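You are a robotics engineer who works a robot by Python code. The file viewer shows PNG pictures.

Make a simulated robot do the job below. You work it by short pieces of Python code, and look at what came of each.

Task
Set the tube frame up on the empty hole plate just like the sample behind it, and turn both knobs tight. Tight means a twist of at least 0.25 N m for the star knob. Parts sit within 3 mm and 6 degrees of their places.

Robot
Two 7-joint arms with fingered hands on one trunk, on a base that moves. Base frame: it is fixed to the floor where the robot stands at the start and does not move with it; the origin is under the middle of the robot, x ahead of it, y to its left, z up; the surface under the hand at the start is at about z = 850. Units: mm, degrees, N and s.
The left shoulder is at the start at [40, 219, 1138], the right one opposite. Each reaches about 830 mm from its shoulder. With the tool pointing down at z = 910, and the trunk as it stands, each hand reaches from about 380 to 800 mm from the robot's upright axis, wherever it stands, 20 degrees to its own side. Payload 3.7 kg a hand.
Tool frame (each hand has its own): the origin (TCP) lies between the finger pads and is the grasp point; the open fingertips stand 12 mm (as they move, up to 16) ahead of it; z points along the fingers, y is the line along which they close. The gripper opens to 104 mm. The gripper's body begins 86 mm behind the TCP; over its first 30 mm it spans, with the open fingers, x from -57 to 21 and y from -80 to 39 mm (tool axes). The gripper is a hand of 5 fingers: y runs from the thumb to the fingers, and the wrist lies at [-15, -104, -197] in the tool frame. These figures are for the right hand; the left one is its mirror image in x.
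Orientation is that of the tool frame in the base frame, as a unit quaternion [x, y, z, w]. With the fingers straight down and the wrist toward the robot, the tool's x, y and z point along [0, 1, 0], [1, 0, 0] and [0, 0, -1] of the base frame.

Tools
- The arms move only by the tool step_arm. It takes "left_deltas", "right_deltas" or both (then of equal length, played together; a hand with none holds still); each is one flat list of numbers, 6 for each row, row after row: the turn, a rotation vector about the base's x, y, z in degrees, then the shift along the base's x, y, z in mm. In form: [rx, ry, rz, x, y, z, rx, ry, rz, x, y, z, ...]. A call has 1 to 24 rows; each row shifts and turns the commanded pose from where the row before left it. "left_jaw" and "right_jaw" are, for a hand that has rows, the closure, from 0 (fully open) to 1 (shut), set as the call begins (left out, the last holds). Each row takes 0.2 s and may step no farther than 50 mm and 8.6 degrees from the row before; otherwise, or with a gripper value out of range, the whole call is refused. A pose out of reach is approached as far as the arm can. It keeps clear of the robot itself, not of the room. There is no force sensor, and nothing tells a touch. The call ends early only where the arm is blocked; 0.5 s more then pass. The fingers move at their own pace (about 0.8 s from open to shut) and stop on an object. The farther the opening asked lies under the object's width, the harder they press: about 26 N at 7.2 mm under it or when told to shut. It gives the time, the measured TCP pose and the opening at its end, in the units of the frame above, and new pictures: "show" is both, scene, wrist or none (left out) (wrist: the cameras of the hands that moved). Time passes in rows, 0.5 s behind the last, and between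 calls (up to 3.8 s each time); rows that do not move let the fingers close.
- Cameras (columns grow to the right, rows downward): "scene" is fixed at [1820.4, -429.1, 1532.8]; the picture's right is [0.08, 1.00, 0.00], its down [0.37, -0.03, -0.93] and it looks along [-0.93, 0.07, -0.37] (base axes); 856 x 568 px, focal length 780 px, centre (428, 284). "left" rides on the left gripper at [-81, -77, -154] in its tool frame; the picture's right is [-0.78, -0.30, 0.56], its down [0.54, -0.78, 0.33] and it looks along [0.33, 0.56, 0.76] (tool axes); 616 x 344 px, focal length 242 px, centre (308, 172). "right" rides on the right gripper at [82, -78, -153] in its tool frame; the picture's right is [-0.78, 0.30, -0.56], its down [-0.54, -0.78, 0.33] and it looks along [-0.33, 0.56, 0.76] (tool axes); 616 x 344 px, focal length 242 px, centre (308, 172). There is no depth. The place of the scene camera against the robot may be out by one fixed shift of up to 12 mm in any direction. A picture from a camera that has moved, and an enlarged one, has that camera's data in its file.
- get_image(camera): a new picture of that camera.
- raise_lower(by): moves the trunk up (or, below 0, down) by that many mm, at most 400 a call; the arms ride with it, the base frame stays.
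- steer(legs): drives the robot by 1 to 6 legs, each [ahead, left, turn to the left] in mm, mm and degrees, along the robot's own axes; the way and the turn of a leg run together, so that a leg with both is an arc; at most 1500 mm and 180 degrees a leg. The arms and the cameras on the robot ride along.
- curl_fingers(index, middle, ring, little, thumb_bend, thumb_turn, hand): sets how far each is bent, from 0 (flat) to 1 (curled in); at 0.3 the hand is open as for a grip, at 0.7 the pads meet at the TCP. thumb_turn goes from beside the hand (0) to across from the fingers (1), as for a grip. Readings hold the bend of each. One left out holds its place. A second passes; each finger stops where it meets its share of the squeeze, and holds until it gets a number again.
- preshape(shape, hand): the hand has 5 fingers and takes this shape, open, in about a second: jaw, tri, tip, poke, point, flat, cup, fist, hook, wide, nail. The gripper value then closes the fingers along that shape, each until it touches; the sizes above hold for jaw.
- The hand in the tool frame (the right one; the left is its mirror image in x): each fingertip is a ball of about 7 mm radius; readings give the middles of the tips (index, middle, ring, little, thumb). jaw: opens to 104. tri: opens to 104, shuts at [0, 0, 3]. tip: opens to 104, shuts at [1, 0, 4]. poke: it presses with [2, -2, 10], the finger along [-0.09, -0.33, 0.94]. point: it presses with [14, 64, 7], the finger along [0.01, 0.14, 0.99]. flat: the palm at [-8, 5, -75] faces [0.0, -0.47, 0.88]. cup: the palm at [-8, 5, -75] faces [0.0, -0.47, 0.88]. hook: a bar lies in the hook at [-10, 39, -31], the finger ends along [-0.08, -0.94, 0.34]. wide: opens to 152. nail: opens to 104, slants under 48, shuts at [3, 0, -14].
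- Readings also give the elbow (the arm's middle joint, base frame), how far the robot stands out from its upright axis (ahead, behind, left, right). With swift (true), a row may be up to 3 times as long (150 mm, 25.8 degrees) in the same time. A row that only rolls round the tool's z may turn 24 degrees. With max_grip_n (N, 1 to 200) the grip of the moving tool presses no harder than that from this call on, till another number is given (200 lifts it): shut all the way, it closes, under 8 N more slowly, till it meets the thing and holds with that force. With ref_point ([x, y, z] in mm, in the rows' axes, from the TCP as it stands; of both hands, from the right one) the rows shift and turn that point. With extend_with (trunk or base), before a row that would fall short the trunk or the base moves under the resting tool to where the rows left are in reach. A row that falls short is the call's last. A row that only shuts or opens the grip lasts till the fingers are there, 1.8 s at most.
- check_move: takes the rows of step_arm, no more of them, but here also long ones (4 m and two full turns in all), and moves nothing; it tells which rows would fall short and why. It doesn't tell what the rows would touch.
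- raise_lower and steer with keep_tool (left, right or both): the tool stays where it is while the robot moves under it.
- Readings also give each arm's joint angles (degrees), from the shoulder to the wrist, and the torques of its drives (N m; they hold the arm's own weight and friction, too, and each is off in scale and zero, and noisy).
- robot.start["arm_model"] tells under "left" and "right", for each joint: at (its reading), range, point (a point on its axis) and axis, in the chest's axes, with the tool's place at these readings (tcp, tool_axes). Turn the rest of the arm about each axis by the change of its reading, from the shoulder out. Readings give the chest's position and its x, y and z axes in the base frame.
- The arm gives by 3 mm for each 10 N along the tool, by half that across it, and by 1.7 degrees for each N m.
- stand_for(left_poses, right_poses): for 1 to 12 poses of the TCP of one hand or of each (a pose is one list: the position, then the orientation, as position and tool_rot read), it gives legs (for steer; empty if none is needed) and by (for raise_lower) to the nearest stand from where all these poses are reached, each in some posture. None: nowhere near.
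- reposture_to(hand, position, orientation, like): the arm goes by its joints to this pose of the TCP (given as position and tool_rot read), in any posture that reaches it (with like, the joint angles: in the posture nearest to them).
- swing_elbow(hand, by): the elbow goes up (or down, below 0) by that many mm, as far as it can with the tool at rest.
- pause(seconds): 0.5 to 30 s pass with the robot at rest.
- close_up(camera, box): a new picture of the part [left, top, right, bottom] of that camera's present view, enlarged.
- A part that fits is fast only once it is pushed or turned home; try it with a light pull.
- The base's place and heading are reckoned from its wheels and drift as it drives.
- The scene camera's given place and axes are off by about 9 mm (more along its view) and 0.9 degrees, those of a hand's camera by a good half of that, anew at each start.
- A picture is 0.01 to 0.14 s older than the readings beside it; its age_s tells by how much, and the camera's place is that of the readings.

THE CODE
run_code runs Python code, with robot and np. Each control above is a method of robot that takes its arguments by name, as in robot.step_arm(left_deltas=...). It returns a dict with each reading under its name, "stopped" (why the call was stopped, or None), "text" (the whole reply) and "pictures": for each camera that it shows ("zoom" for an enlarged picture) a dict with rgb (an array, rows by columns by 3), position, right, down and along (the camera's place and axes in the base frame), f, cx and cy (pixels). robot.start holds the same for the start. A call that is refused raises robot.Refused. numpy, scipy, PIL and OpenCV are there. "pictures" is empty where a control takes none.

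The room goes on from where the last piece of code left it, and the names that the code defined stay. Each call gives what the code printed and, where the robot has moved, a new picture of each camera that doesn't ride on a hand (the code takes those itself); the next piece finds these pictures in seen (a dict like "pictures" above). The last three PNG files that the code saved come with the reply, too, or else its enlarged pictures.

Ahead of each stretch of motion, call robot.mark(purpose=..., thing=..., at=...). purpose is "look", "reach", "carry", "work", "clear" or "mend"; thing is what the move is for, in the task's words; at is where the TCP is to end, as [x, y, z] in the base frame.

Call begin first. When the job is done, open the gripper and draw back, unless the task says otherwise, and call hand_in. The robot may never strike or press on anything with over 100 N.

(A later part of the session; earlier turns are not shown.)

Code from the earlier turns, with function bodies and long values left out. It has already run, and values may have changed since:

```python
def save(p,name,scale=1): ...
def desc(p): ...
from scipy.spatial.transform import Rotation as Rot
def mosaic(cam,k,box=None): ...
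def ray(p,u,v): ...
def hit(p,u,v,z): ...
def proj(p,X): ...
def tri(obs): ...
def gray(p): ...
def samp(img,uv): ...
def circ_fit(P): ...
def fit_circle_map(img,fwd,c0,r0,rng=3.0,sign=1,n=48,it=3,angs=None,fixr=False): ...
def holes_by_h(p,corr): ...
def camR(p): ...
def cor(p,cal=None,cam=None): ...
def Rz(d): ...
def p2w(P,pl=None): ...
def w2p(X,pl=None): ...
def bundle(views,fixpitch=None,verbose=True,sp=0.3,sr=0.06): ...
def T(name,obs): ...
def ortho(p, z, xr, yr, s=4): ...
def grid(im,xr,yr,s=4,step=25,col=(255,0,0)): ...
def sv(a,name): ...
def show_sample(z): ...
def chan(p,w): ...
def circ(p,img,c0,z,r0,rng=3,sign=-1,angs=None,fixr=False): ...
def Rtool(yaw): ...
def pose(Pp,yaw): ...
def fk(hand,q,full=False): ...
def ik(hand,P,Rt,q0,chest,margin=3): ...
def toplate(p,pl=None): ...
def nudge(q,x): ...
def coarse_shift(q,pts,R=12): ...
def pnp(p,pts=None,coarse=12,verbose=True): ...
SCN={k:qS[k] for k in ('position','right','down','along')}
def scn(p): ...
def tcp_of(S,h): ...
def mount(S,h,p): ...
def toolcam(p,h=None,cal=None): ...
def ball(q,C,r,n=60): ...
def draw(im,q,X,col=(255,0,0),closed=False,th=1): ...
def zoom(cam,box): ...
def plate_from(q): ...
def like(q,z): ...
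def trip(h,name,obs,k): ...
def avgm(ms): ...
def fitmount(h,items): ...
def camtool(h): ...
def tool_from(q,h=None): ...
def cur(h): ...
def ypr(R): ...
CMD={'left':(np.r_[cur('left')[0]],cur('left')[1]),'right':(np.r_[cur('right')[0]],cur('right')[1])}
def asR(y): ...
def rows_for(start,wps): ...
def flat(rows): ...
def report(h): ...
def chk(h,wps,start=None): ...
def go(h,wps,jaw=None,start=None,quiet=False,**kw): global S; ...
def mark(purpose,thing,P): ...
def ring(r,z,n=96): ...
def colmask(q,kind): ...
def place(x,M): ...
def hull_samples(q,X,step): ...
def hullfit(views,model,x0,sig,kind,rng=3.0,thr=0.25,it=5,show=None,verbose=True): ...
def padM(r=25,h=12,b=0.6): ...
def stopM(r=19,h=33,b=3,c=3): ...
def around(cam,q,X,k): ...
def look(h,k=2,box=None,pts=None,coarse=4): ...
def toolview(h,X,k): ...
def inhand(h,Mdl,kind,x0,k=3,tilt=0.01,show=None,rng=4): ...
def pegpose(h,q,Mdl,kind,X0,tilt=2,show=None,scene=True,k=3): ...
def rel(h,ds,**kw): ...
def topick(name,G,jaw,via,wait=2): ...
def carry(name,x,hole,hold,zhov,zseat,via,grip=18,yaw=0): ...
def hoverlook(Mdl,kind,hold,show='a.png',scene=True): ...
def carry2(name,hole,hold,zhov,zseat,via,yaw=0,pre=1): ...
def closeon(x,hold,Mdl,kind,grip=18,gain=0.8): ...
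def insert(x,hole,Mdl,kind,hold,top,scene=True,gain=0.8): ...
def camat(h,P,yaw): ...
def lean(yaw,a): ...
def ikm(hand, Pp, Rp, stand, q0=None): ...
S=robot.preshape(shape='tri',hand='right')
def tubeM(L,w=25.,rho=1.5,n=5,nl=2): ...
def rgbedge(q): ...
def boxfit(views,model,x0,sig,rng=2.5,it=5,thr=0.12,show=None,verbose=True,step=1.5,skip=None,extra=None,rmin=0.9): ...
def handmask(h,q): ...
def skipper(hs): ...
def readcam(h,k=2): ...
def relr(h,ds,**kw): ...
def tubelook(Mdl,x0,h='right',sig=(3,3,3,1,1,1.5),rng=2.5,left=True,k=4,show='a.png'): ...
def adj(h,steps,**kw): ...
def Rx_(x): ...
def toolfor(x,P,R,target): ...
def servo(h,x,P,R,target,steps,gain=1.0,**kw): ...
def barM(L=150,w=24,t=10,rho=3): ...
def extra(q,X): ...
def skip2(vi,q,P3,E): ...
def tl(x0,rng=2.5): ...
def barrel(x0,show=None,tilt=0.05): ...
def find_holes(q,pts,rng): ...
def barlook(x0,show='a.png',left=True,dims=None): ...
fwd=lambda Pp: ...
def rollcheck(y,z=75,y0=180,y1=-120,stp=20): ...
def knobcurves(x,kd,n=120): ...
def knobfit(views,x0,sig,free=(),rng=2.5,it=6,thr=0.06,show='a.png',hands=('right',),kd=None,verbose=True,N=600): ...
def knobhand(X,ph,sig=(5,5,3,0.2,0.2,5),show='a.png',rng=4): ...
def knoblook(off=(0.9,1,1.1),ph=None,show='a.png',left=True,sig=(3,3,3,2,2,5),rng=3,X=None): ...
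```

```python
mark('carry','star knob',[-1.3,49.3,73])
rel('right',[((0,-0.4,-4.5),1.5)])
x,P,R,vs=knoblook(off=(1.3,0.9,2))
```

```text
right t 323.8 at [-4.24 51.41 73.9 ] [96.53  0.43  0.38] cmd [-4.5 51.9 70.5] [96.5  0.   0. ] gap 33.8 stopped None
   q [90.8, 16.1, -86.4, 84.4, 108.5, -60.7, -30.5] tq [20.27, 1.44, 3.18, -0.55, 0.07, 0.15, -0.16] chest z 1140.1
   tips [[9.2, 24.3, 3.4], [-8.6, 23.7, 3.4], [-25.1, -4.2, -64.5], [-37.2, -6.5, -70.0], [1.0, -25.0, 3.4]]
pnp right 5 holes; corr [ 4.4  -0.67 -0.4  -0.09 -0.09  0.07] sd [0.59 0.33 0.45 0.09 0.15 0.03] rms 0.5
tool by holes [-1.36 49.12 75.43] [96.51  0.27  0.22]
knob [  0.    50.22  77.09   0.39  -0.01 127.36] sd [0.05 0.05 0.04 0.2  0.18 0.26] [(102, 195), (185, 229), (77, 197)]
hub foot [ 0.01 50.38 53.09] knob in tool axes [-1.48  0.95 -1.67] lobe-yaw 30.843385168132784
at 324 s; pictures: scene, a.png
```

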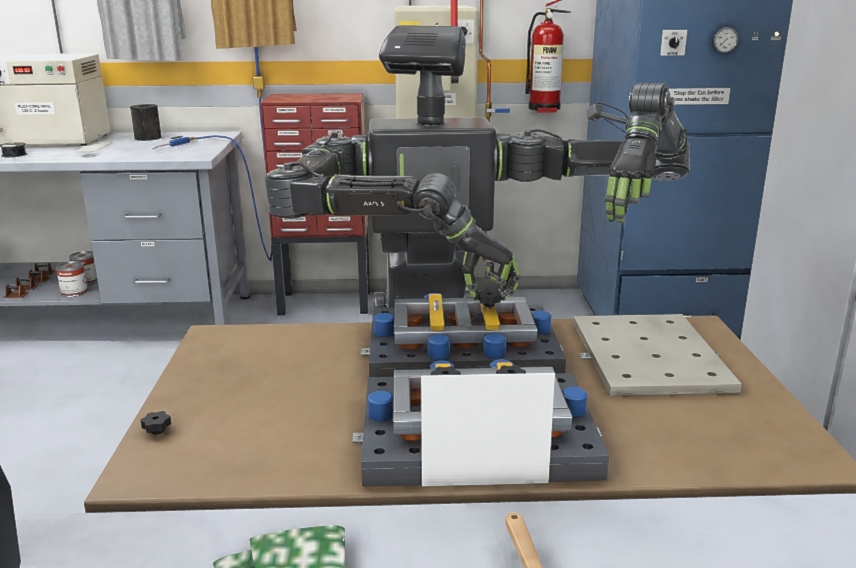

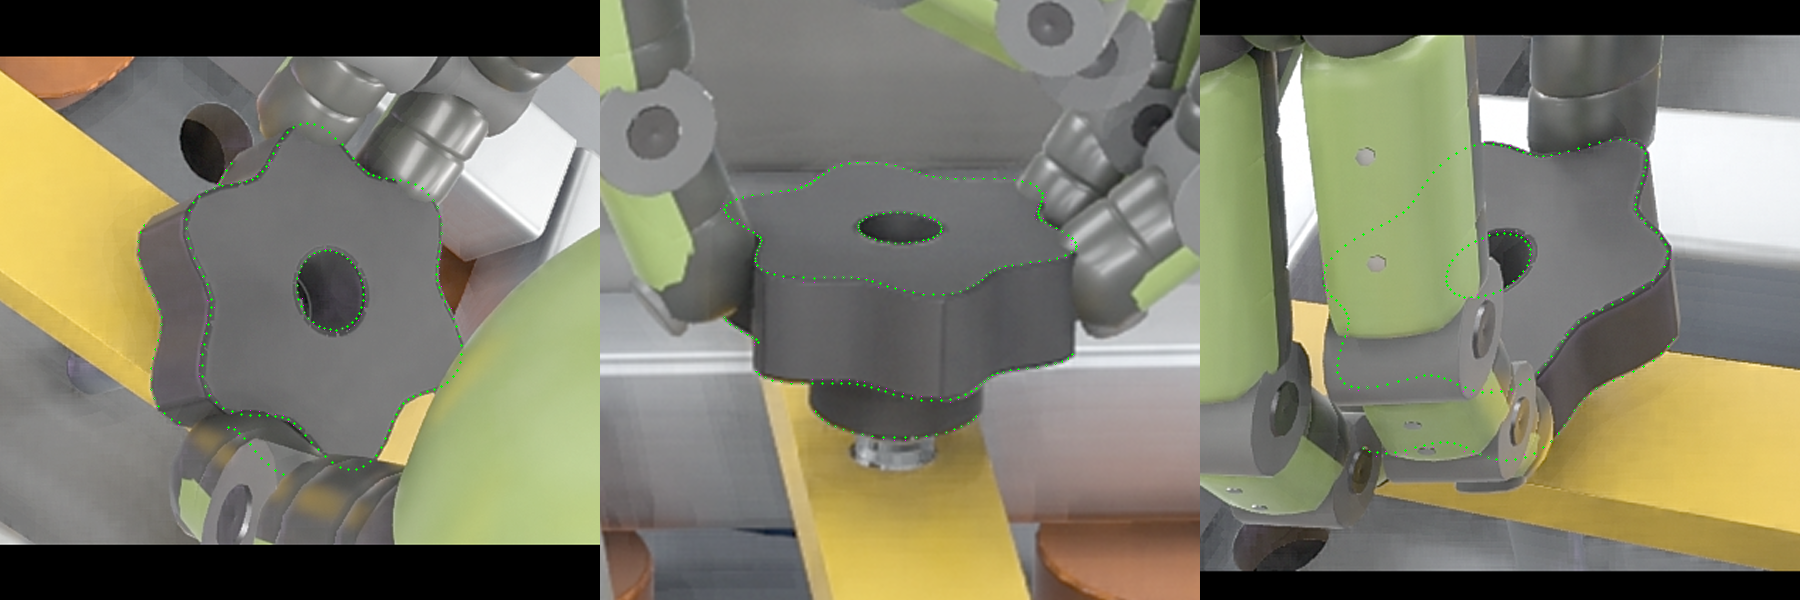

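```python
mark('work','star knob',[-1,49.5,75])
Pc=CMD['right'][0]+[0.9,-0.3,0]
wp=[(Pc,94.5,5),(Pc,4.5,5,23)]
r=chk('right',wp+[(Pc,-83.5,5,23)])
go('right',wp)
def knobon(y,z,ph,show='a.png',rng=2.5,hand=True,left=True):
    X=np.array([0,y,z],float); vs=[]; P=R=None
    if hand:
        q,P,R=look('right',2); vs.append(around('right',q,X-[0,0,8],4))
    vs.append(around('scene',SCN,X,6))
    if left:
        qL=pnp(mosaic('left',3,[200,0,616,344]),coarse=3,verbose=False); vs.append(around('left',qL,X-[0,0,8],6))
    x,_=knobfit(vs,np.r_[X,0,0,ph],(1,1,2,1,1,8),rng=rng,it=7,show=show)
    if hand: print('knob in tool axes',R.T@(x[:3]-P),'lobe-yaw',(x[5]-ypr(R)[0])%60,'tool-cmd',P-CMD['right'][0])
    return x,P,R,vs
x,P,R,vs=knobon(50,76.7,35.5)
```

```text
9 rows: every row is in reach
right fingertips at the last pose, as now bent (base frame): [[461.0, -261.0, 963.0], [443.0, -262.0, 963.0], [425.0, -236.0, 1031.0], [413.0, -235.0, 1036.0], [449.0, -213.0, 963.0]]
right t 325.4 at [-2.85 51.84 75.6 ] [ 4.65  0.34 -0.31] cmd [-3.6 51.6 70.5] [4.5 0.  0. ] gap 32.0 stopped None
   q [100.3, 6.2, -95.6, 101.8, 61.6, -85.6, 95.6] tq [19.37, 2.63, 2.56, -1.94, 0.03, -0.89, -0.3] chest z 1138.8
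   tips [[9.5, 24.2, 3.8], [-7.6, 24.5, 3.0], [-25.1, -4.2, -64.5], [-37.2, -6.5, -70.0], [1.2, -23.1, 2.8]]
pnp right 9 holes; corr [ 2.67 -0.94 -0.78 -0.01  0.09  0.12] sd [0.19 0.15 0.12 0.04 0.04 0.01] rms 0.63
tool by holes [-1.08 50.81 74.91] [ 4.67  0.39 -0.35]
knob [ 0.04 50.05 76.81  0.56 -0.65 36.77] sd [0.05 0.04 0.05 0.2  0.21 0.24] [(112, 196), (110, 230), (149, 204)]
knob in tool axes [-0.83  1.07 -1.89] lobe-yaw 32.09633607274593 tool-cmd [ 2.52 -0.79  4.41]
at 325 s; pictures: scene, a.png
```

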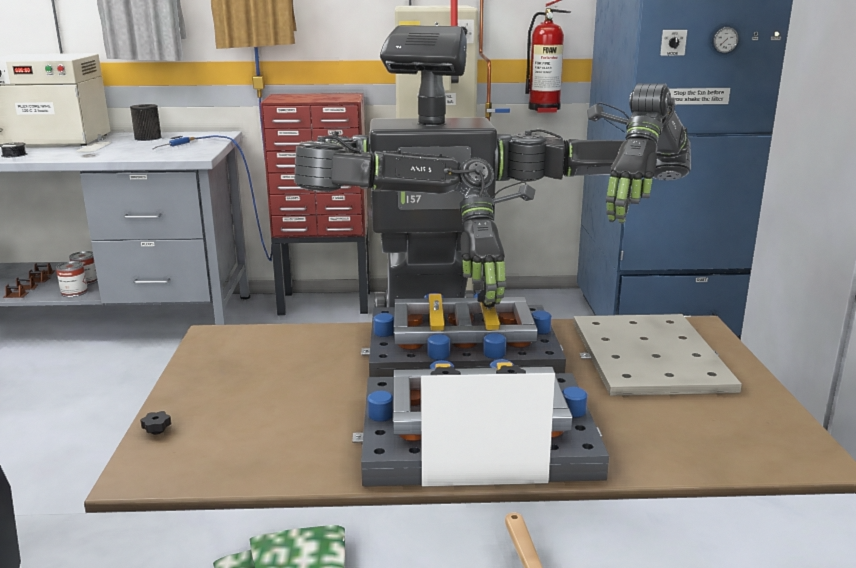

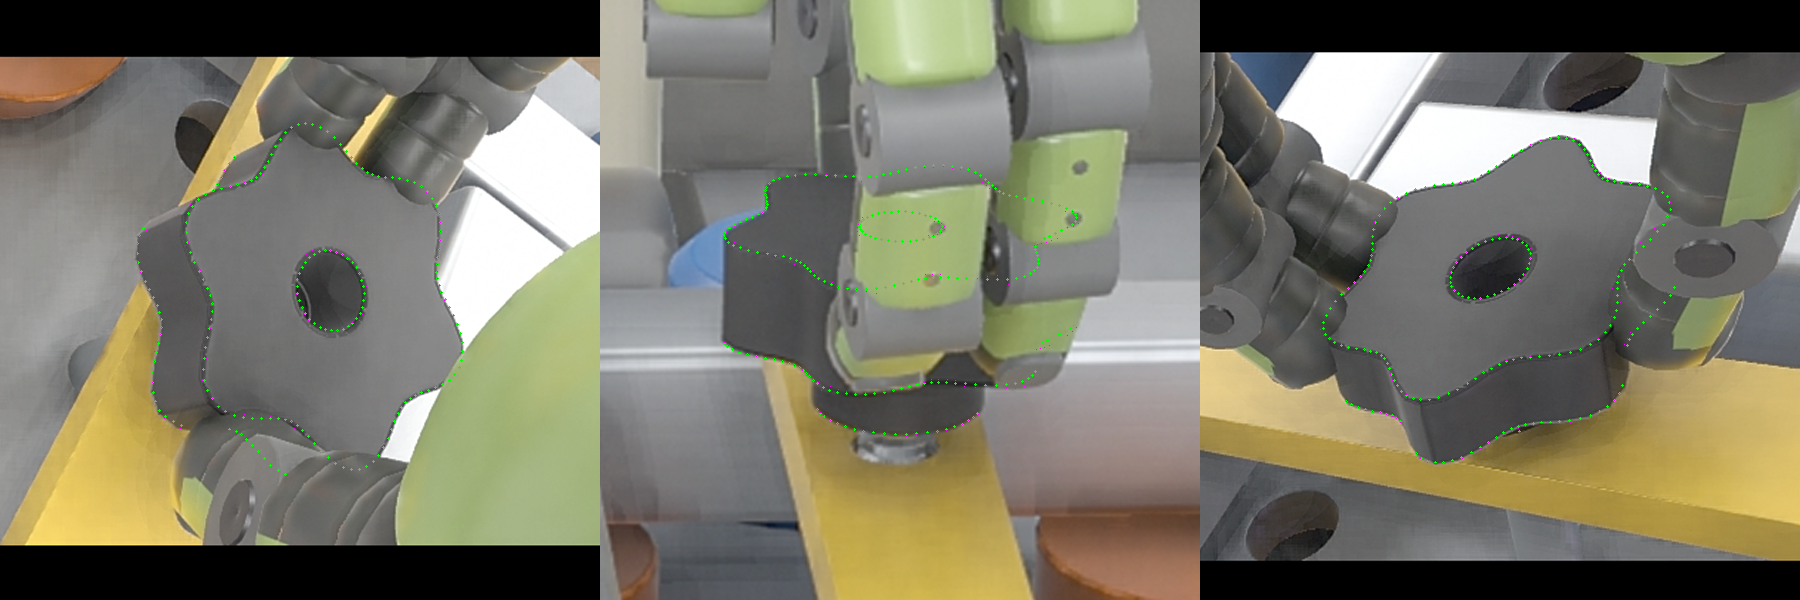

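```python
go('right',[(Pc,-75.5,5,23)])
x,P,R,vs=knobon(50,76.4,16.5)
```

```text
right t 326.7 at [-2.02 50.56 74.7 ] [-75.42   0.29  -0.42] cmd [-3.6 51.6 70.5] [-75.5   0.    0. ] gap 31.7 stopped None
   q [102.2, -18.0, -100.9, 60.8, 89.9, -115.7, 151.2] tq [18.88, 3.48, 2.4, -2.12, 0.2, -1.34, -0.09] chest z 1137.4
   tips [[8.6, 22.6, 4.6], [-8.5, 24.2, 3.1], [-25.1, -4.2, -64.5], [-37.2, -6.5, -70.0], [0.9, -24.3, 2.8]]
pnp right 10 holes; corr [ 2.54  0.76 -1.25  0.01  0.06  0.23] sd [0.2  0.2  0.17 0.05 0.05 0.01] rms 0.91
tool by holes [ 0.44 50.44 74.76] [-75.31   0.17  -0.47]
knob [ 0.07 49.91 76.37  0.34  0.05 16.04] sd [0.05 0.05 0.05 0.21 0.2  0.26] [(99, 194), (147, 230), (121, 199)]
knob in tool axes [-0.48  0.42 -1.62] lobe-yaw 31.35010919370336 tool-cmd [ 4.04 -1.16  4.26]
at 327 s; pictures: scene, a.png
```

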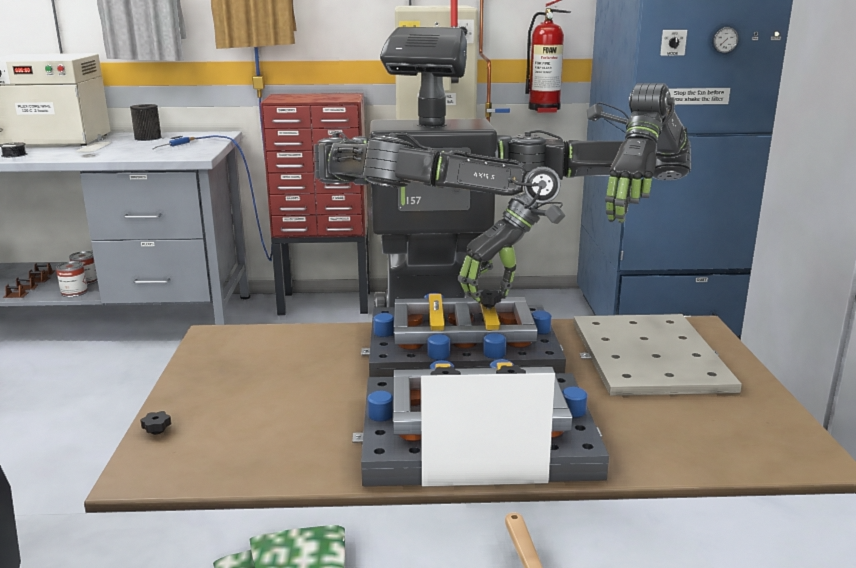

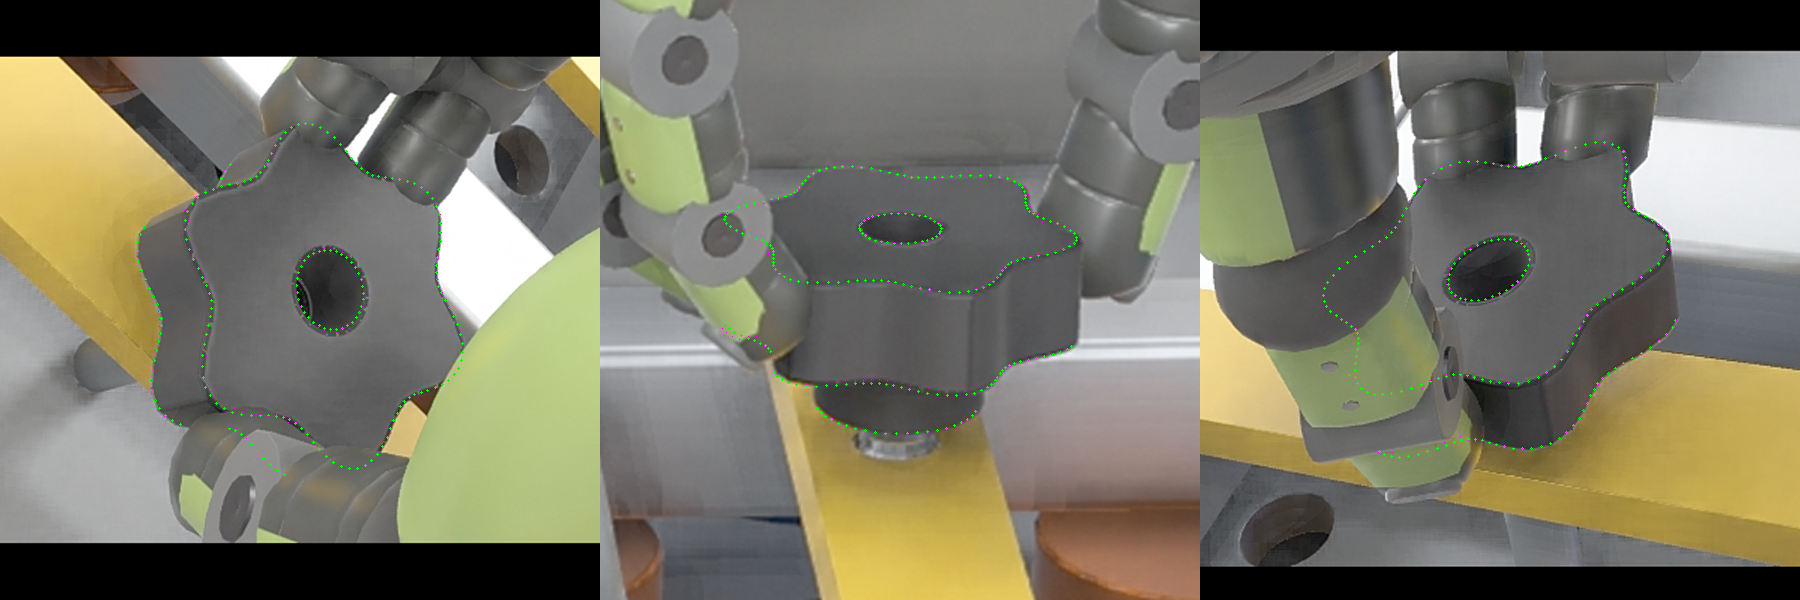

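```python
def roll(h,yaw1,jaw=None,pre=(),**kw):
    """pure roll about the vertical tool axis to this yaw (no shortest-way wrap)"""
    P,R=CMD[h]; y0=YAW[h]; wps=list(pre)
    for w in pre:
        if not isinstance(w,str): P=np.array(w[0],float)
    n=int(np.ceil(abs(yaw1-y0)/24-1e-6))
    wps+=[(P,float(a),5,24.01) for a in np.linspace(y0,yaw1,n+1)[1:]]
    go(h,wps,jaw=jaw,**kw); YAW[h]=yaw1
YAW={'right':-75.5}
wps=[(Pc,float(a),5,24.01) for a in np.linspace(-75.5,171,12)[1:]]
r=chk('right',wps)
mark('reach','star knob',[-0.5,50,72.5])
roll('right',164,jaw=0.42,pre=['w','w'])
x,P,R,vs=knobon(50,76.4,16)
```

```text
11 rows: every row is in reach
right fingertips at the last pose, as now bent (base frame): [[426.0, -242.0, 962.0], [428.0, -225.0, 963.0], [459.0, -213.0, 1031.0], [463.0, -202.0, 1036.0], [475.0, -243.0, 963.0]]
right t 330.7 at [-2.84 47.64 72.5 ] [163.67  -0.01   0.57] cmd [-3.6 51.6 70.5] [164.   0.   0.] gap 61.0 stopped None
   q [91.1, -9.9, -86.7, 38.2, 123.8, -106.4, -107.6] tq [25.86, 0.73, 2.44, -0.33, 0.59, -0.05, -0.01] chest z 1142.7
   tips [[7.7, 37.1, 4.2], [-9.0, 37.3, 2.3], [-25.3, -7.7, -54.7], [-36.8, -8.8, -62.0], [-0.8, -37.6, 3.2]]
pnp right 3 holes; corr [ 5.27  0.14 -0.93 -0.13 -0.14  0.02] sd [1.48 1.08 0.88 0.22 0.4  0.04] rms 0.15
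tool by holes [-0.59 48.53 72.4 ] [163.77  -0.02   0.5 ]
knob [ 0.01 50.16 76.41  0.17  0.34 16.23] sd [0.05 0.04 0.04 0.21 0.22 0.25] [(115, 196), (135, 230), (108, 199)]
knob in tool axes [-1.72 -0.1  -4.01] lobe-yaw 32.45796371434014 tool-cmd [ 3.01 -3.07  1.9 ]
at 331 s; pictures: scene, a.png
```

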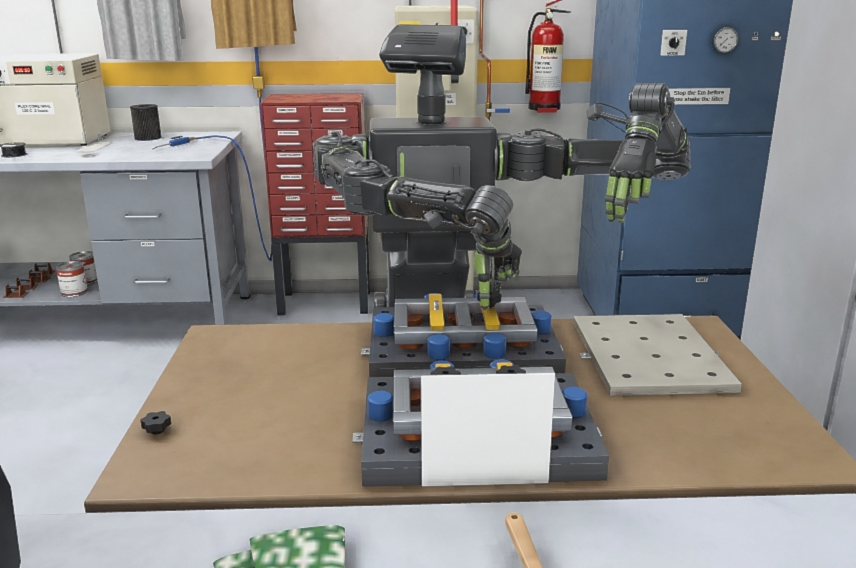

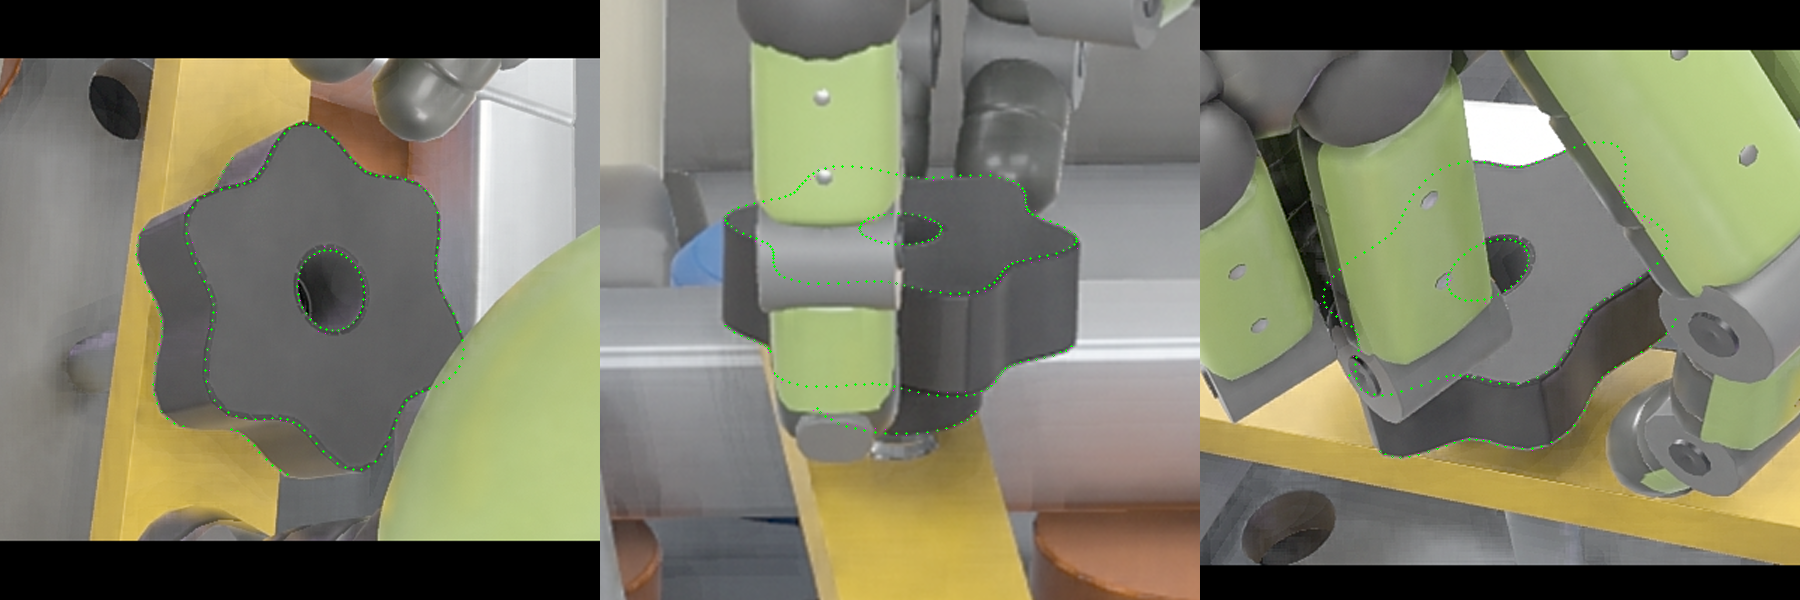

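```python
def stroke(y_end,yk,ztop,ph,meas=True):
    mark('work','star knob',CMD['right'][0]+[3,-2,2])
    roll('right',y_end,jaw=1.0,pre=['w','w','w'])
    if meas: return knobon(yk,ztop,ph,hand=False,left=(yk>0))[0]
def rewind(y_start,dz=-1.0):
    P=CMD['right'][0]+[0,0,dz]; mark('reach','star knob',P+[3,-2,2])
    roll('right',y_start,jaw=0.44,pre=['w',(P,None,5)],quiet=True)
x=stroke(-68,50,75.4,24)
```

```text
right t 335.3 at [-2.76 48.34 72.  ] [-68.23  -0.07  -0.25] cmd [-3.6 51.6 70.5] [-68.   0.   0.] gap 27.9 stopped None
   q [100.2, -15.9, -98.8, 66.1, 84.3, -115.3, 147.3] tq [22.34, 2.46, 3.02, -1.54, 0.41, -1.45, -0.19] chest z 1141.7
   tips [[10.7, 20.6, 3.7], [-7.7, 22.5, 4.0], [-24.8, -4.8, -65.6], [-36.9, -5.5, -70.1], [2.1, -25.6, 2.9]]
knob [ 0.1  50.1  75.41  0.24 -0.06 24.19] sd [0.06 0.06 0.04 0.22 0.19 0.32] [(170, 231), (117, 205)]
at 335 s; pictures: scene, a.png
```

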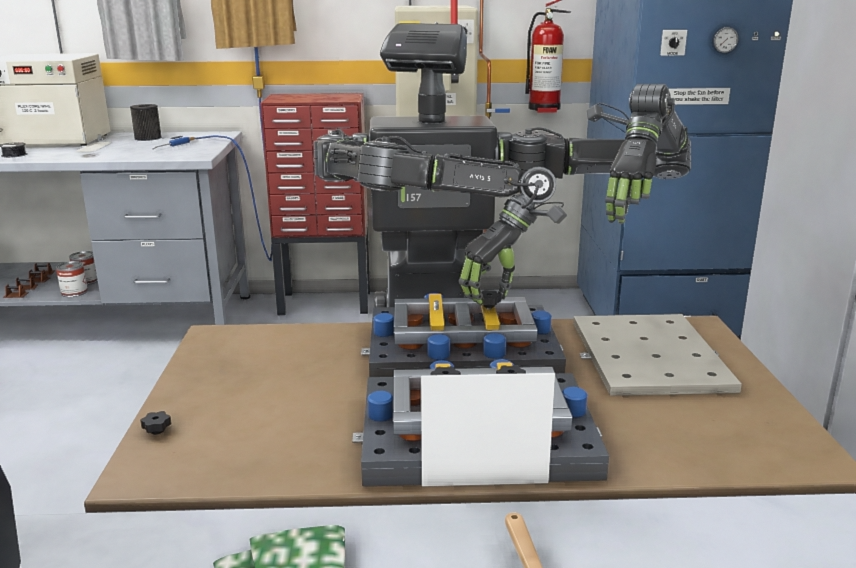

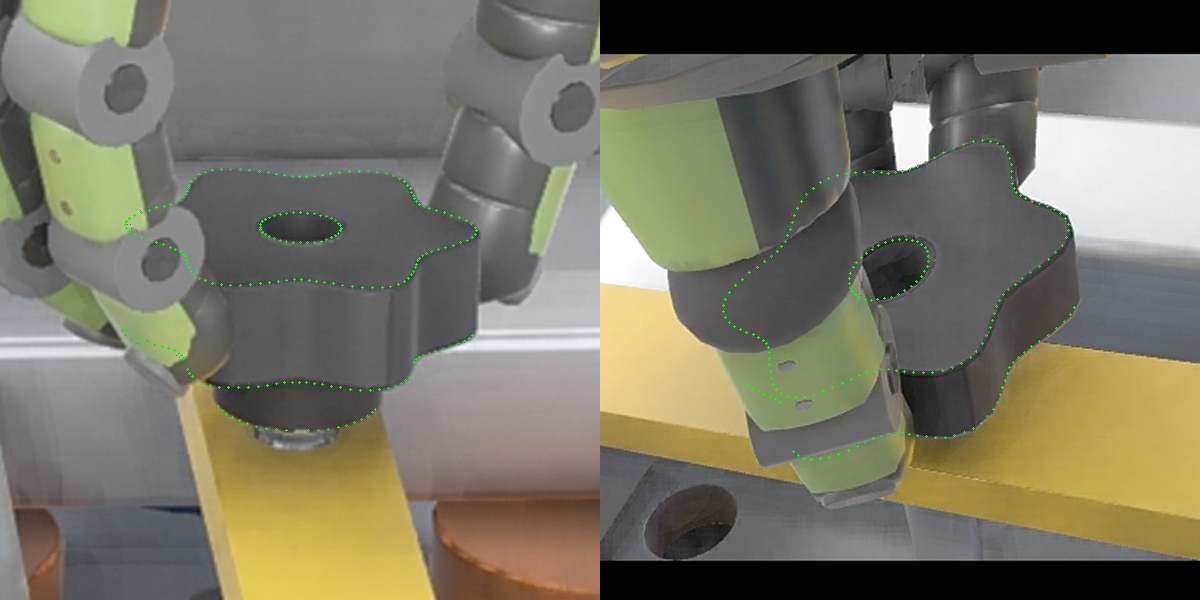

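```python
zt=x[2]; ph=x[5]
for i in range(3):
    rewind(173,-0.7 if i==0 else -1.0)
    x=stroke(-67,50,zt-1.0,ph)
    if S['stopped'] or abs(x[2]-(zt-1.0))>0.35: print('unexpected'); break
    zt=x[2]; ph=x[5]
```

```text
right t 343.9 at [-1.37 48.98 72.4 ] [-67.31   0.05  -0.22] cmd [-3.6 51.6 69.8] [-67.   0.   0.] gap 29.1 stopped None
   q [99.7, -15.5, -98.7, 67.0, 83.6, -114.9, 147.0] tq [20.92, 2.59, 2.86, -0.69, 0.35, -1.59, -0.23] chest z 1144.9
   tips [[9.5, 21.6, 3.7], [-10.3, 23.3, 4.1], [-24.7, -4.6, -65.8], [-37.9, -6.2, -70.4], [0.2, -26.8, 2.3]]
knob [ 0.09 50.07 74.4   0.32 -0.13 21.93] sd [0.06 0.06 0.05 0.23 0.2  0.32] [(159, 231), (103, 205)]
right t 352.9 at [-1.79 49.57 69.3 ] [-66.83   0.26  -0.65] cmd [-3.6 51.6 68.8] [-67.   0.   0.] gap 29.6 stopped None
   q [100.5, -15.5, -98.7, 67.3, 83.9, -114.8, 146.9] tq [22.02, 2.44, 3.52, -0.86, 0.48, -1.63, -0.23] chest z 1138.2
   tips [[10.2, 21.7, 4.1], [-9.7, 22.8, 3.7], [-25.0, -4.6, -66.1], [-36.7, -5.8, -71.4], [1.7, -25.1, 2.0]]
knob [ 0.11 50.18 73.43 -0.03 -0.18 21.28] sd [0.06 0.06 0.04 0.22 0.2  0.32] [(163, 232), (117, 204)]
right t 361.4 at [-2.29 49.66 68.  ] [-66.95   0.1   -0.45] cmd [-3.6 51.6 67.8] [-67.   0.   0.] gap 30.3 stopped None
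   q [99.9, -15.5, -98.9, 67.3, 83.7, -114.7, 147.1] tq [22.45, 2.61, 3.19, -1.55, 0.06, -1.55, -0.14] chest z 1142.3
   tips [[8.8, 23.1, 3.2], [-10.8, 22.9, 4.1], [-25.3, -4.5, -65.4], [-37.1, -5.4, -70.4], [1.6, -25.2, 3.7]]
knob [ 0.12 50.19 72.43  0.05 -0.17 20.32] sd [0.06 0.06 0.04 0.22 0.2  0.33] [(170, 233), (97, 201)]
at 361 s; pictures: scene, a.png
```

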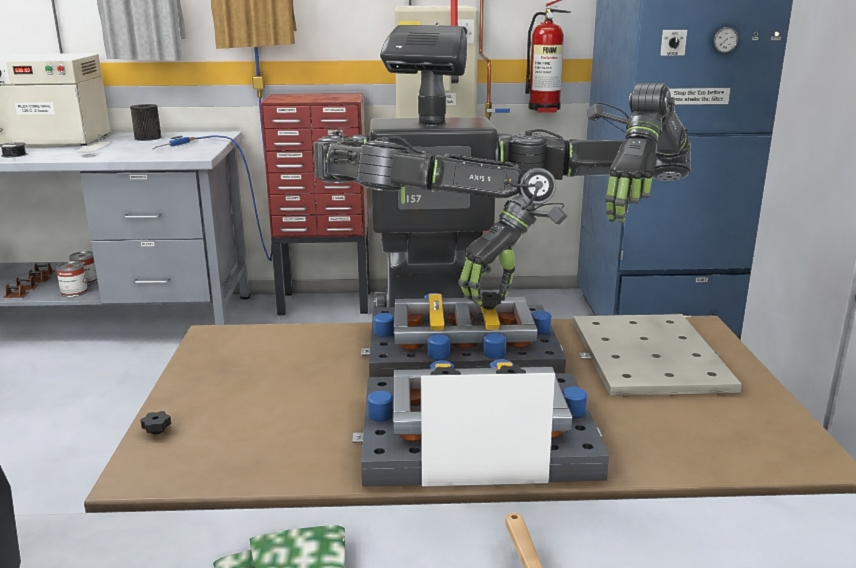

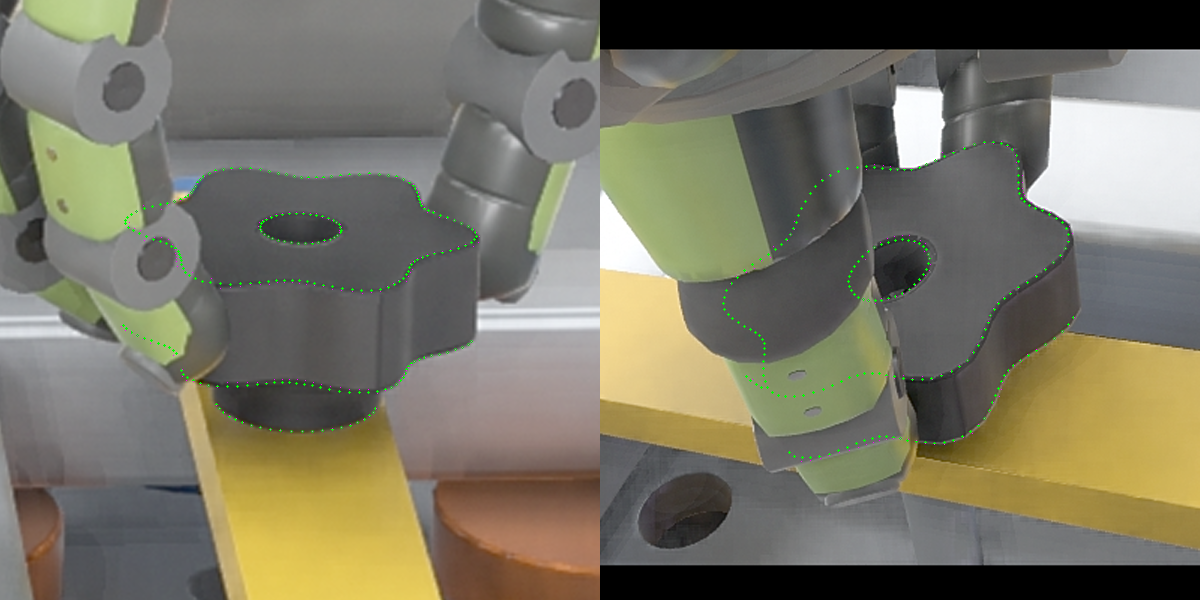

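```python
rewind(170,-1.0)
x=stroke(-10,50,71.7,20)
```

```text
right t 369.4 at [-2.21 50.36 68.1 ] [-10.12   0.65  -0.05] cmd [-3.6 51.6 66.8] [-10.   0.   0.] gap 29.4 stopped None
   q [105.2, 0.7, -101.7, 98.1, 68.1, -88.2, 111.2] tq [20.11, 1.66, 4.34, -0.24, 0.64, -0.74, -0.27] chest z 1141.8
   tips [[8.9, 24.2, 4.2], [-10.5, 22.9, 4.0], [-24.3, -5.1, -65.6], [-37.1, -5.7, -71.1], [3.2, -23.5, 3.2]]
knob [ 0.21 50.15 71.7   0.12 -0.02 15.94] sd [0.06 0.06 0.05 0.21 0.24 0.31] [(125, 230), (132, 199)]
at 369 s; pictures: scene, a.png
```

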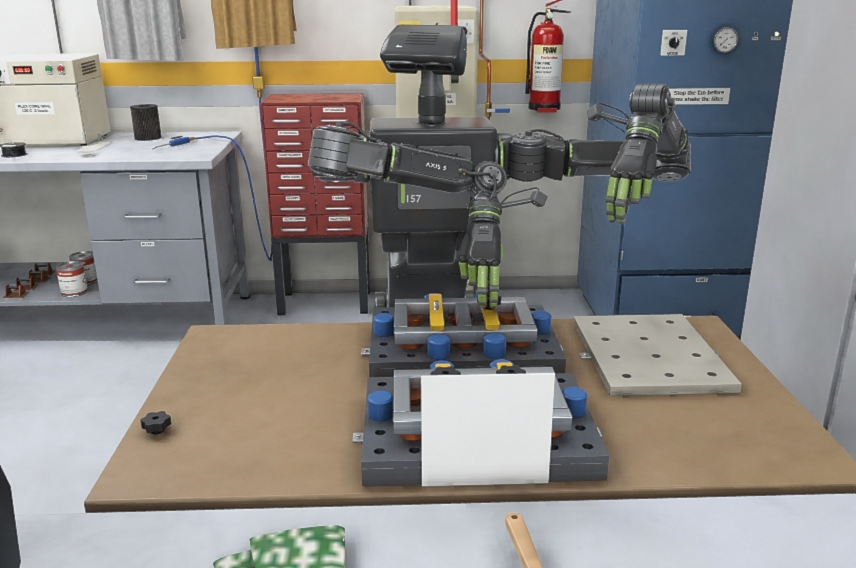

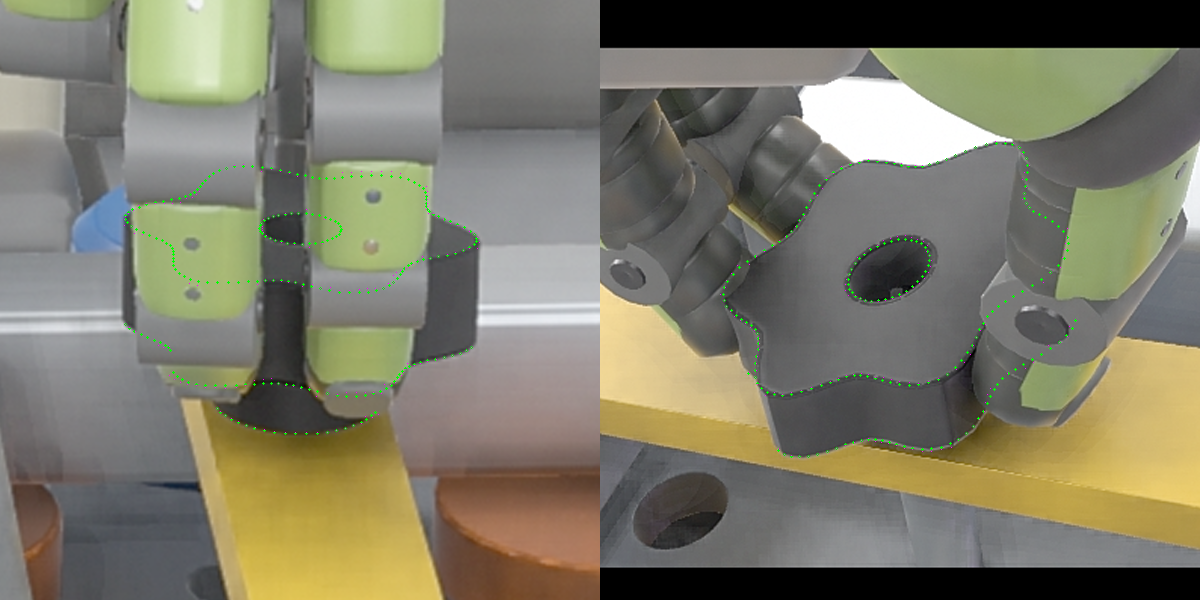

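```python
rewind(166,-0.6)
mark('work','star knob',CMD['right'][0]+[3,-2,2])
roll('right',66,jaw=1.0,pre=['w','w','w','w'])
x,P,R,vs=knobon(50,71.3,36)
LOG=[(YAW['right'],x[2],x[5],S['right_joint angles'],S['right_joint torques'],S['right_fingertips'])]
def jac(hand,q):
    P,R,pts=fk(hand,q,True); J=np.zeros((6,7))
    for k in range(7):
        q2=np.array(q,float); q2[k]+=0.01; P2,R2=fk(hand,q2)
        J[:3,k]=(P2-P)/np.radians(0.01)/1000; J[3:,k]=Rot.from_matrix(R2@R.T).as_rotvec()/np.radians(0.01)
    return J
print(jac('right',S['right_joint angles']))
```

```text
right t 376.0 at [-3.46 52.13 67.7 ] [66.06  0.63  0.23] cmd [-3.6 51.6 66.2] [66.  0.  0.] gap 30.8 stopped None
   q [106.2, 17.6, -106.8, 98.7, 92.3, -40.0, 19.4] tq [23.64, 2.9, 4.16, -0.87, 0.38, 0.01, 0.02] chest z 1140.5
   tips [[9.1, 22.5, 3.8], [-9.0, 24.2, 4.5], [-24.9, -4.8, -64.4], [-36.6, -6.0, -70.1], [-1.0, -25.1, 1.5]]
pnp right 8 holes; corr [ 3.51 -0.13 -1.48 -0.1   0.05  0.12] sd [0.18 0.13 0.26 0.04 0.04 0.02] rms 0.36
tool by holes [-1.57 50.68 67.39] [66.14  0.62  0.35]
knob [-0.02 50.12 71.19 -0.01 -0.07 35.82] sd [0.04 0.04 0.03 0.18 0.16 0.23] [(101, 195), (196, 231), (147, 204)]
knob in tool axes [-1.61  0.14 -3.81] lobe-yaw 29.680604432938978 tool-cmd [ 2.03 -0.92  1.19]
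[[ 0.18  0.29 -0.03 -0.43 -0.16  0.01 -0.03]
 [ 0.   -0.34  0.27  0.06  0.03  0.2   0.03]
 [ 0.41  0.08  0.4  -0.1  -0.01  0.1   0.01]
 [-0.    0.28  0.91 -0.18  0.22  0.97  0.26]
 [-1.   -0.   -0.3   0.28  0.95 -0.17  0.55]
 [ 0.   -0.96  0.27  0.94 -0.24  0.2  -0.79]]
at 376 s; pictures: scene, a.png
```

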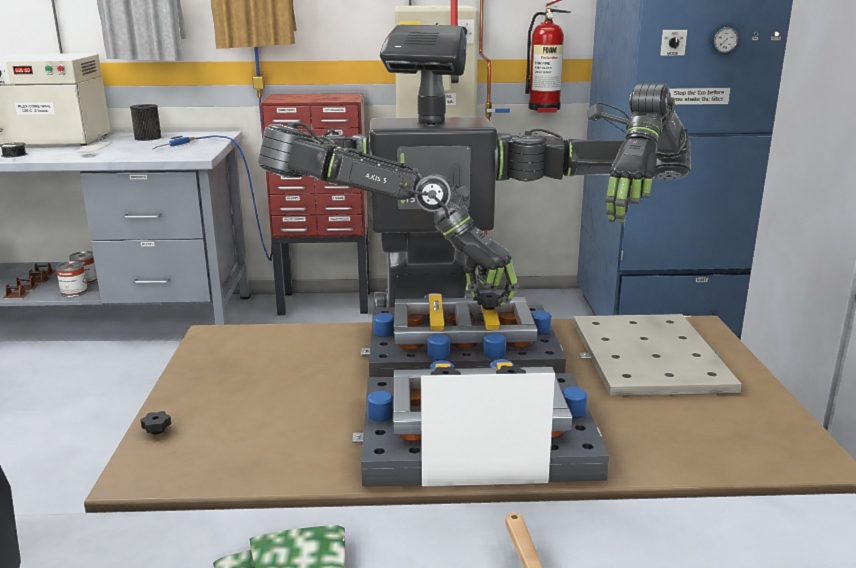

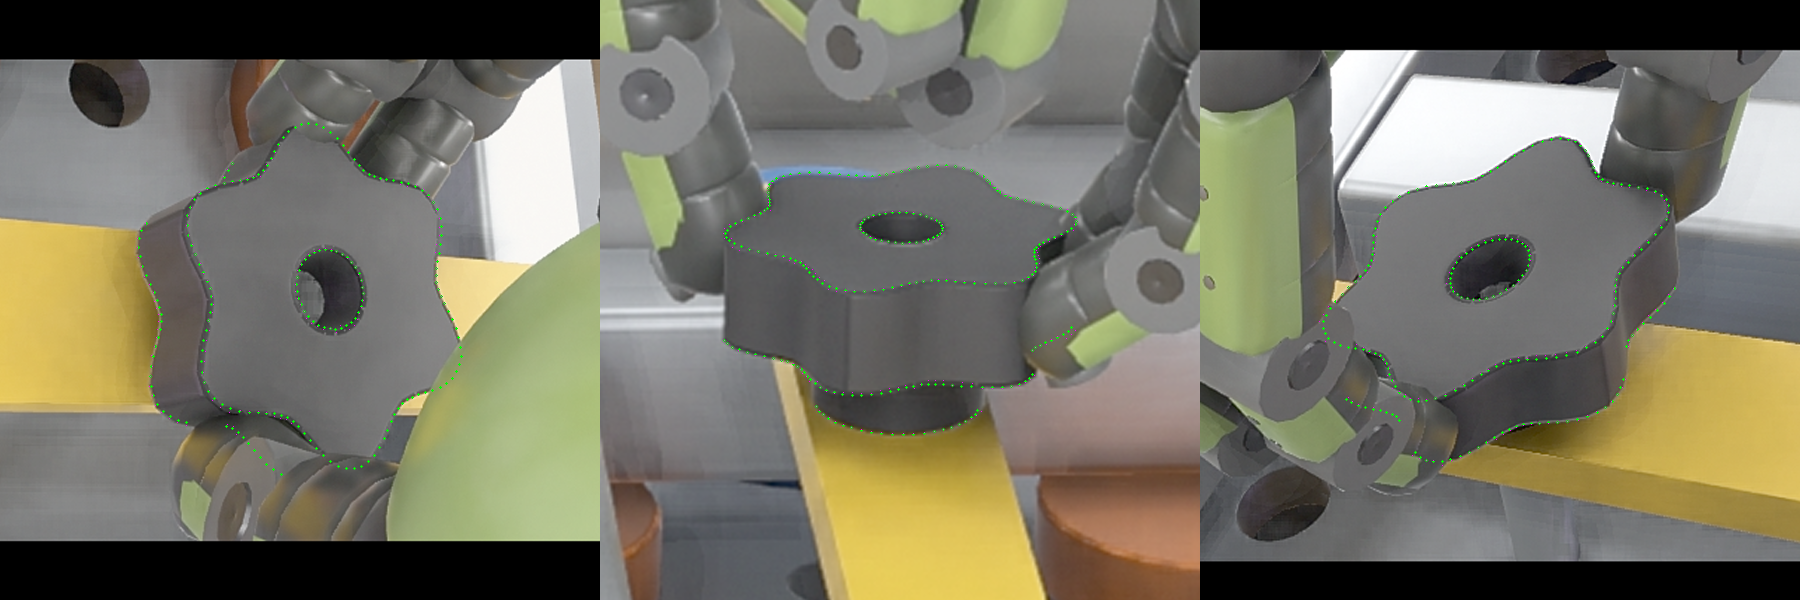

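```python
def tighten(dy,yk,step=8,ph=None,z=71.0):
    y1=YAW['right']-dy
    go('right',[(CMD['right'][0],y1,5,step+0.01)]); YAW['right']=y1
    if ph is None: ph=LOG[-1][2]-dy
    res=[]
    q,P,R=look('right',2); X=np.array([0,yk,z]); vs=[around('right',q,X-[0,0,8],4),around('scene',SCN,X,6)]
    if yk>0: vs.append(around('left',pnp(mosaic('left',3,[200,0,616,344]),coarse=3,verbose=False),X-[0,0,8],6))
    best=max((knobfit(vs,np.r_[X,0,0,ph+d],(0.5,0.5,1,1,1,10),rng=2,it=4,show=None,verbose=False) for d in (0,12,24,36,48)),key=lambda t:t[1])
    x,_=knobfit(vs,best[0],(1,1,2,1,1,8),rng=1.5,it=4,show='a.png')
    print('knob in tool axes',R.T@(x[:3]-P),'lobe-yaw',(x[5]-ypr(R)[0])%60,'knob turned',(LOG[-1][2]-x[5])%60,'of',dy)
    LOG.append((y1,x[2],x[5],S['right_joint angles'],S['right_joint torques'],S['right_fingertips'])); return x
x=tighten(40,50)
```

```text
right t 377.4 at [-3.13 50.94 68.  ] [26.14  0.41  0.02] cmd [-3.6 51.6 66.2] [26.  0.  0.] gap 30.9 stopped None
   q [113.2, 9.4, -111.1, 105.0, 69.0, -56.8, 82.6] tq [21.78, 2.75, 3.84, -0.73, 0.39, -0.44, -0.12] chest z 1140.4
   tips [[9.8, 22.8, 4.4], [-9.9, 22.9, 3.5], [-25.1, -4.9, -66.6], [-37.2, -5.7, -71.0], [-0.6, -24.3, 3.2]]
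pnp right 8 holes; corr [ 2.41 -1.35 -1.9   0.06  0.03  0.12] sd [0.2  0.18 0.19 0.05 0.05 0.01] rms 0.3
tool by holes [-0.85 50.77 67.56] [26.27  0.47  0.11]
knob [ 0.06 50.01 71.09  0.09 -0.17 -5.27] sd [0.04 0.04 0.04 0.21 0.17 0.24] [(112, 195), (153, 223), (161, 202)]
knob in tool axes [-1.05  0.49 -3.54] lobe-yaw 28.46189507536173 knob turned 41.09098796942106 of 40
at 377 s; pictures: scene, a.png
```

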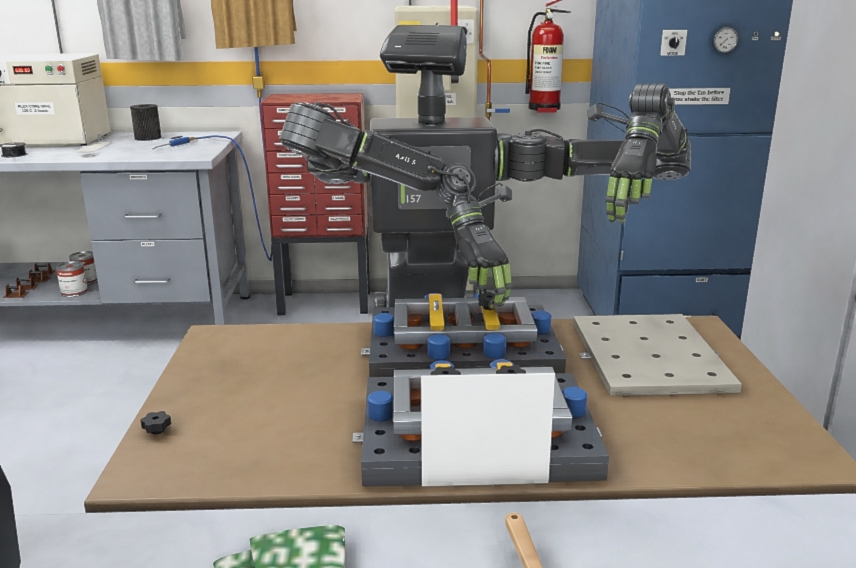

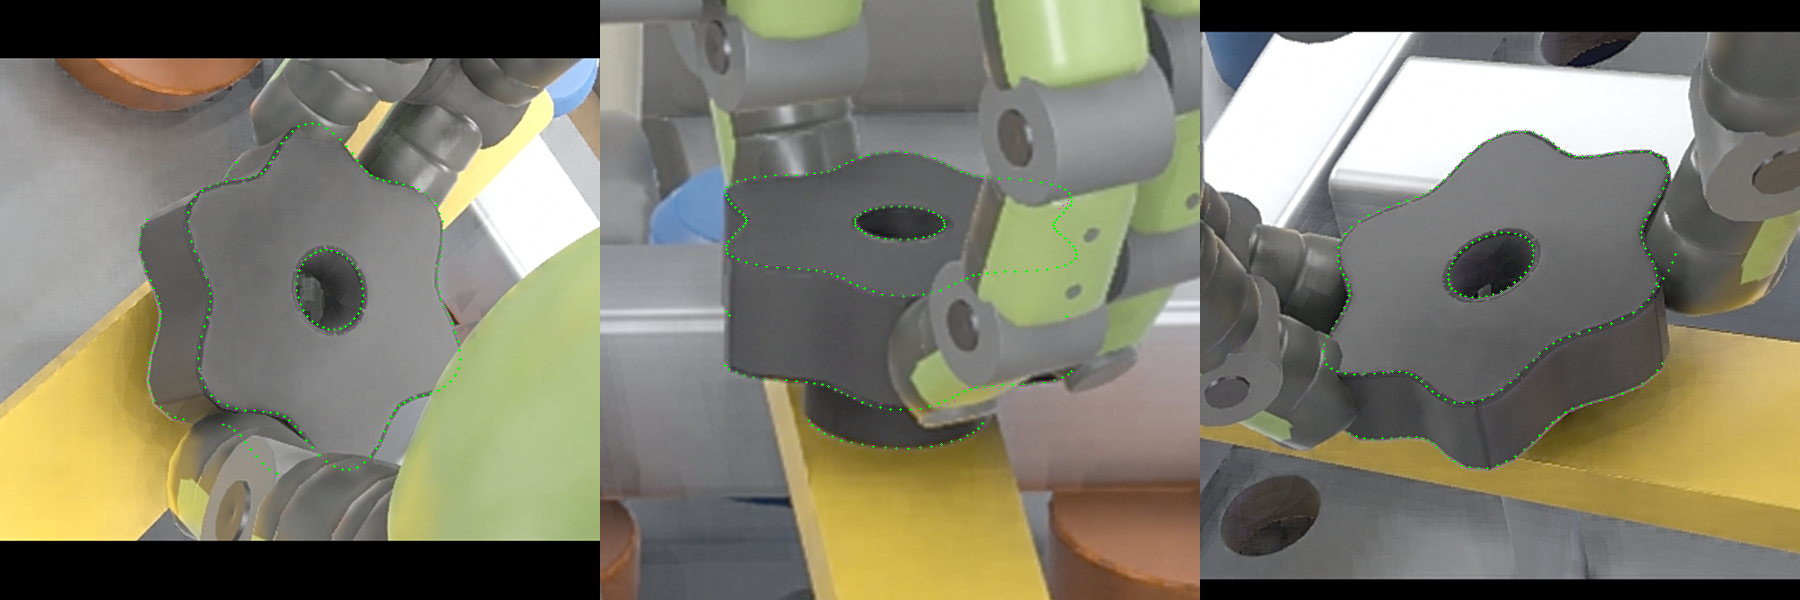

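```python
x=tighten(32,50)
```

```text
right t 378.6 at [-3.14 51.34 67.9 ] [-5.4   0.49 -0.02] cmd [-3.6 51.6 66.2] [-6.  0.  0.] gap 30.6 stopped None
   q [115.0, -0.9, -111.5, 99.3, 75.0, -75.2, 111.0] tq [20.66, 4.02, 3.04, -1.59, 0.73, -1.24, -0.21] chest z 1142.1
   tips [[9.8, 22.8, 4.4], [-8.5, 23.3, 3.9], [-25.1, -4.9, -66.6], [-37.2, -5.7, -71.0], [1.3, -25.4, 2.6]]
pnp right 9 holes; corr [ 1.27 -1.52  0.44  0.04  0.04  0.33] sd [0.15 0.15 0.17 0.03 0.04 0.01] rms 0.46
tool by holes [-0.48 50.6  67.73] [-5.14  0.5  -0.04]
knob [  0.04  49.97  71.07   0.26   0.36 -35.93] sd [0.05 0.05 0.05 0.19 0.23 0.25] [(105, 195), (105, 231), (144, 205)]
knob in tool axes [-0.56  0.57 -3.34] lobe-yaw 29.216796196858304 knob turned 30.659162015187807 of 32
at 379 s; pictures: scene, a.png
```

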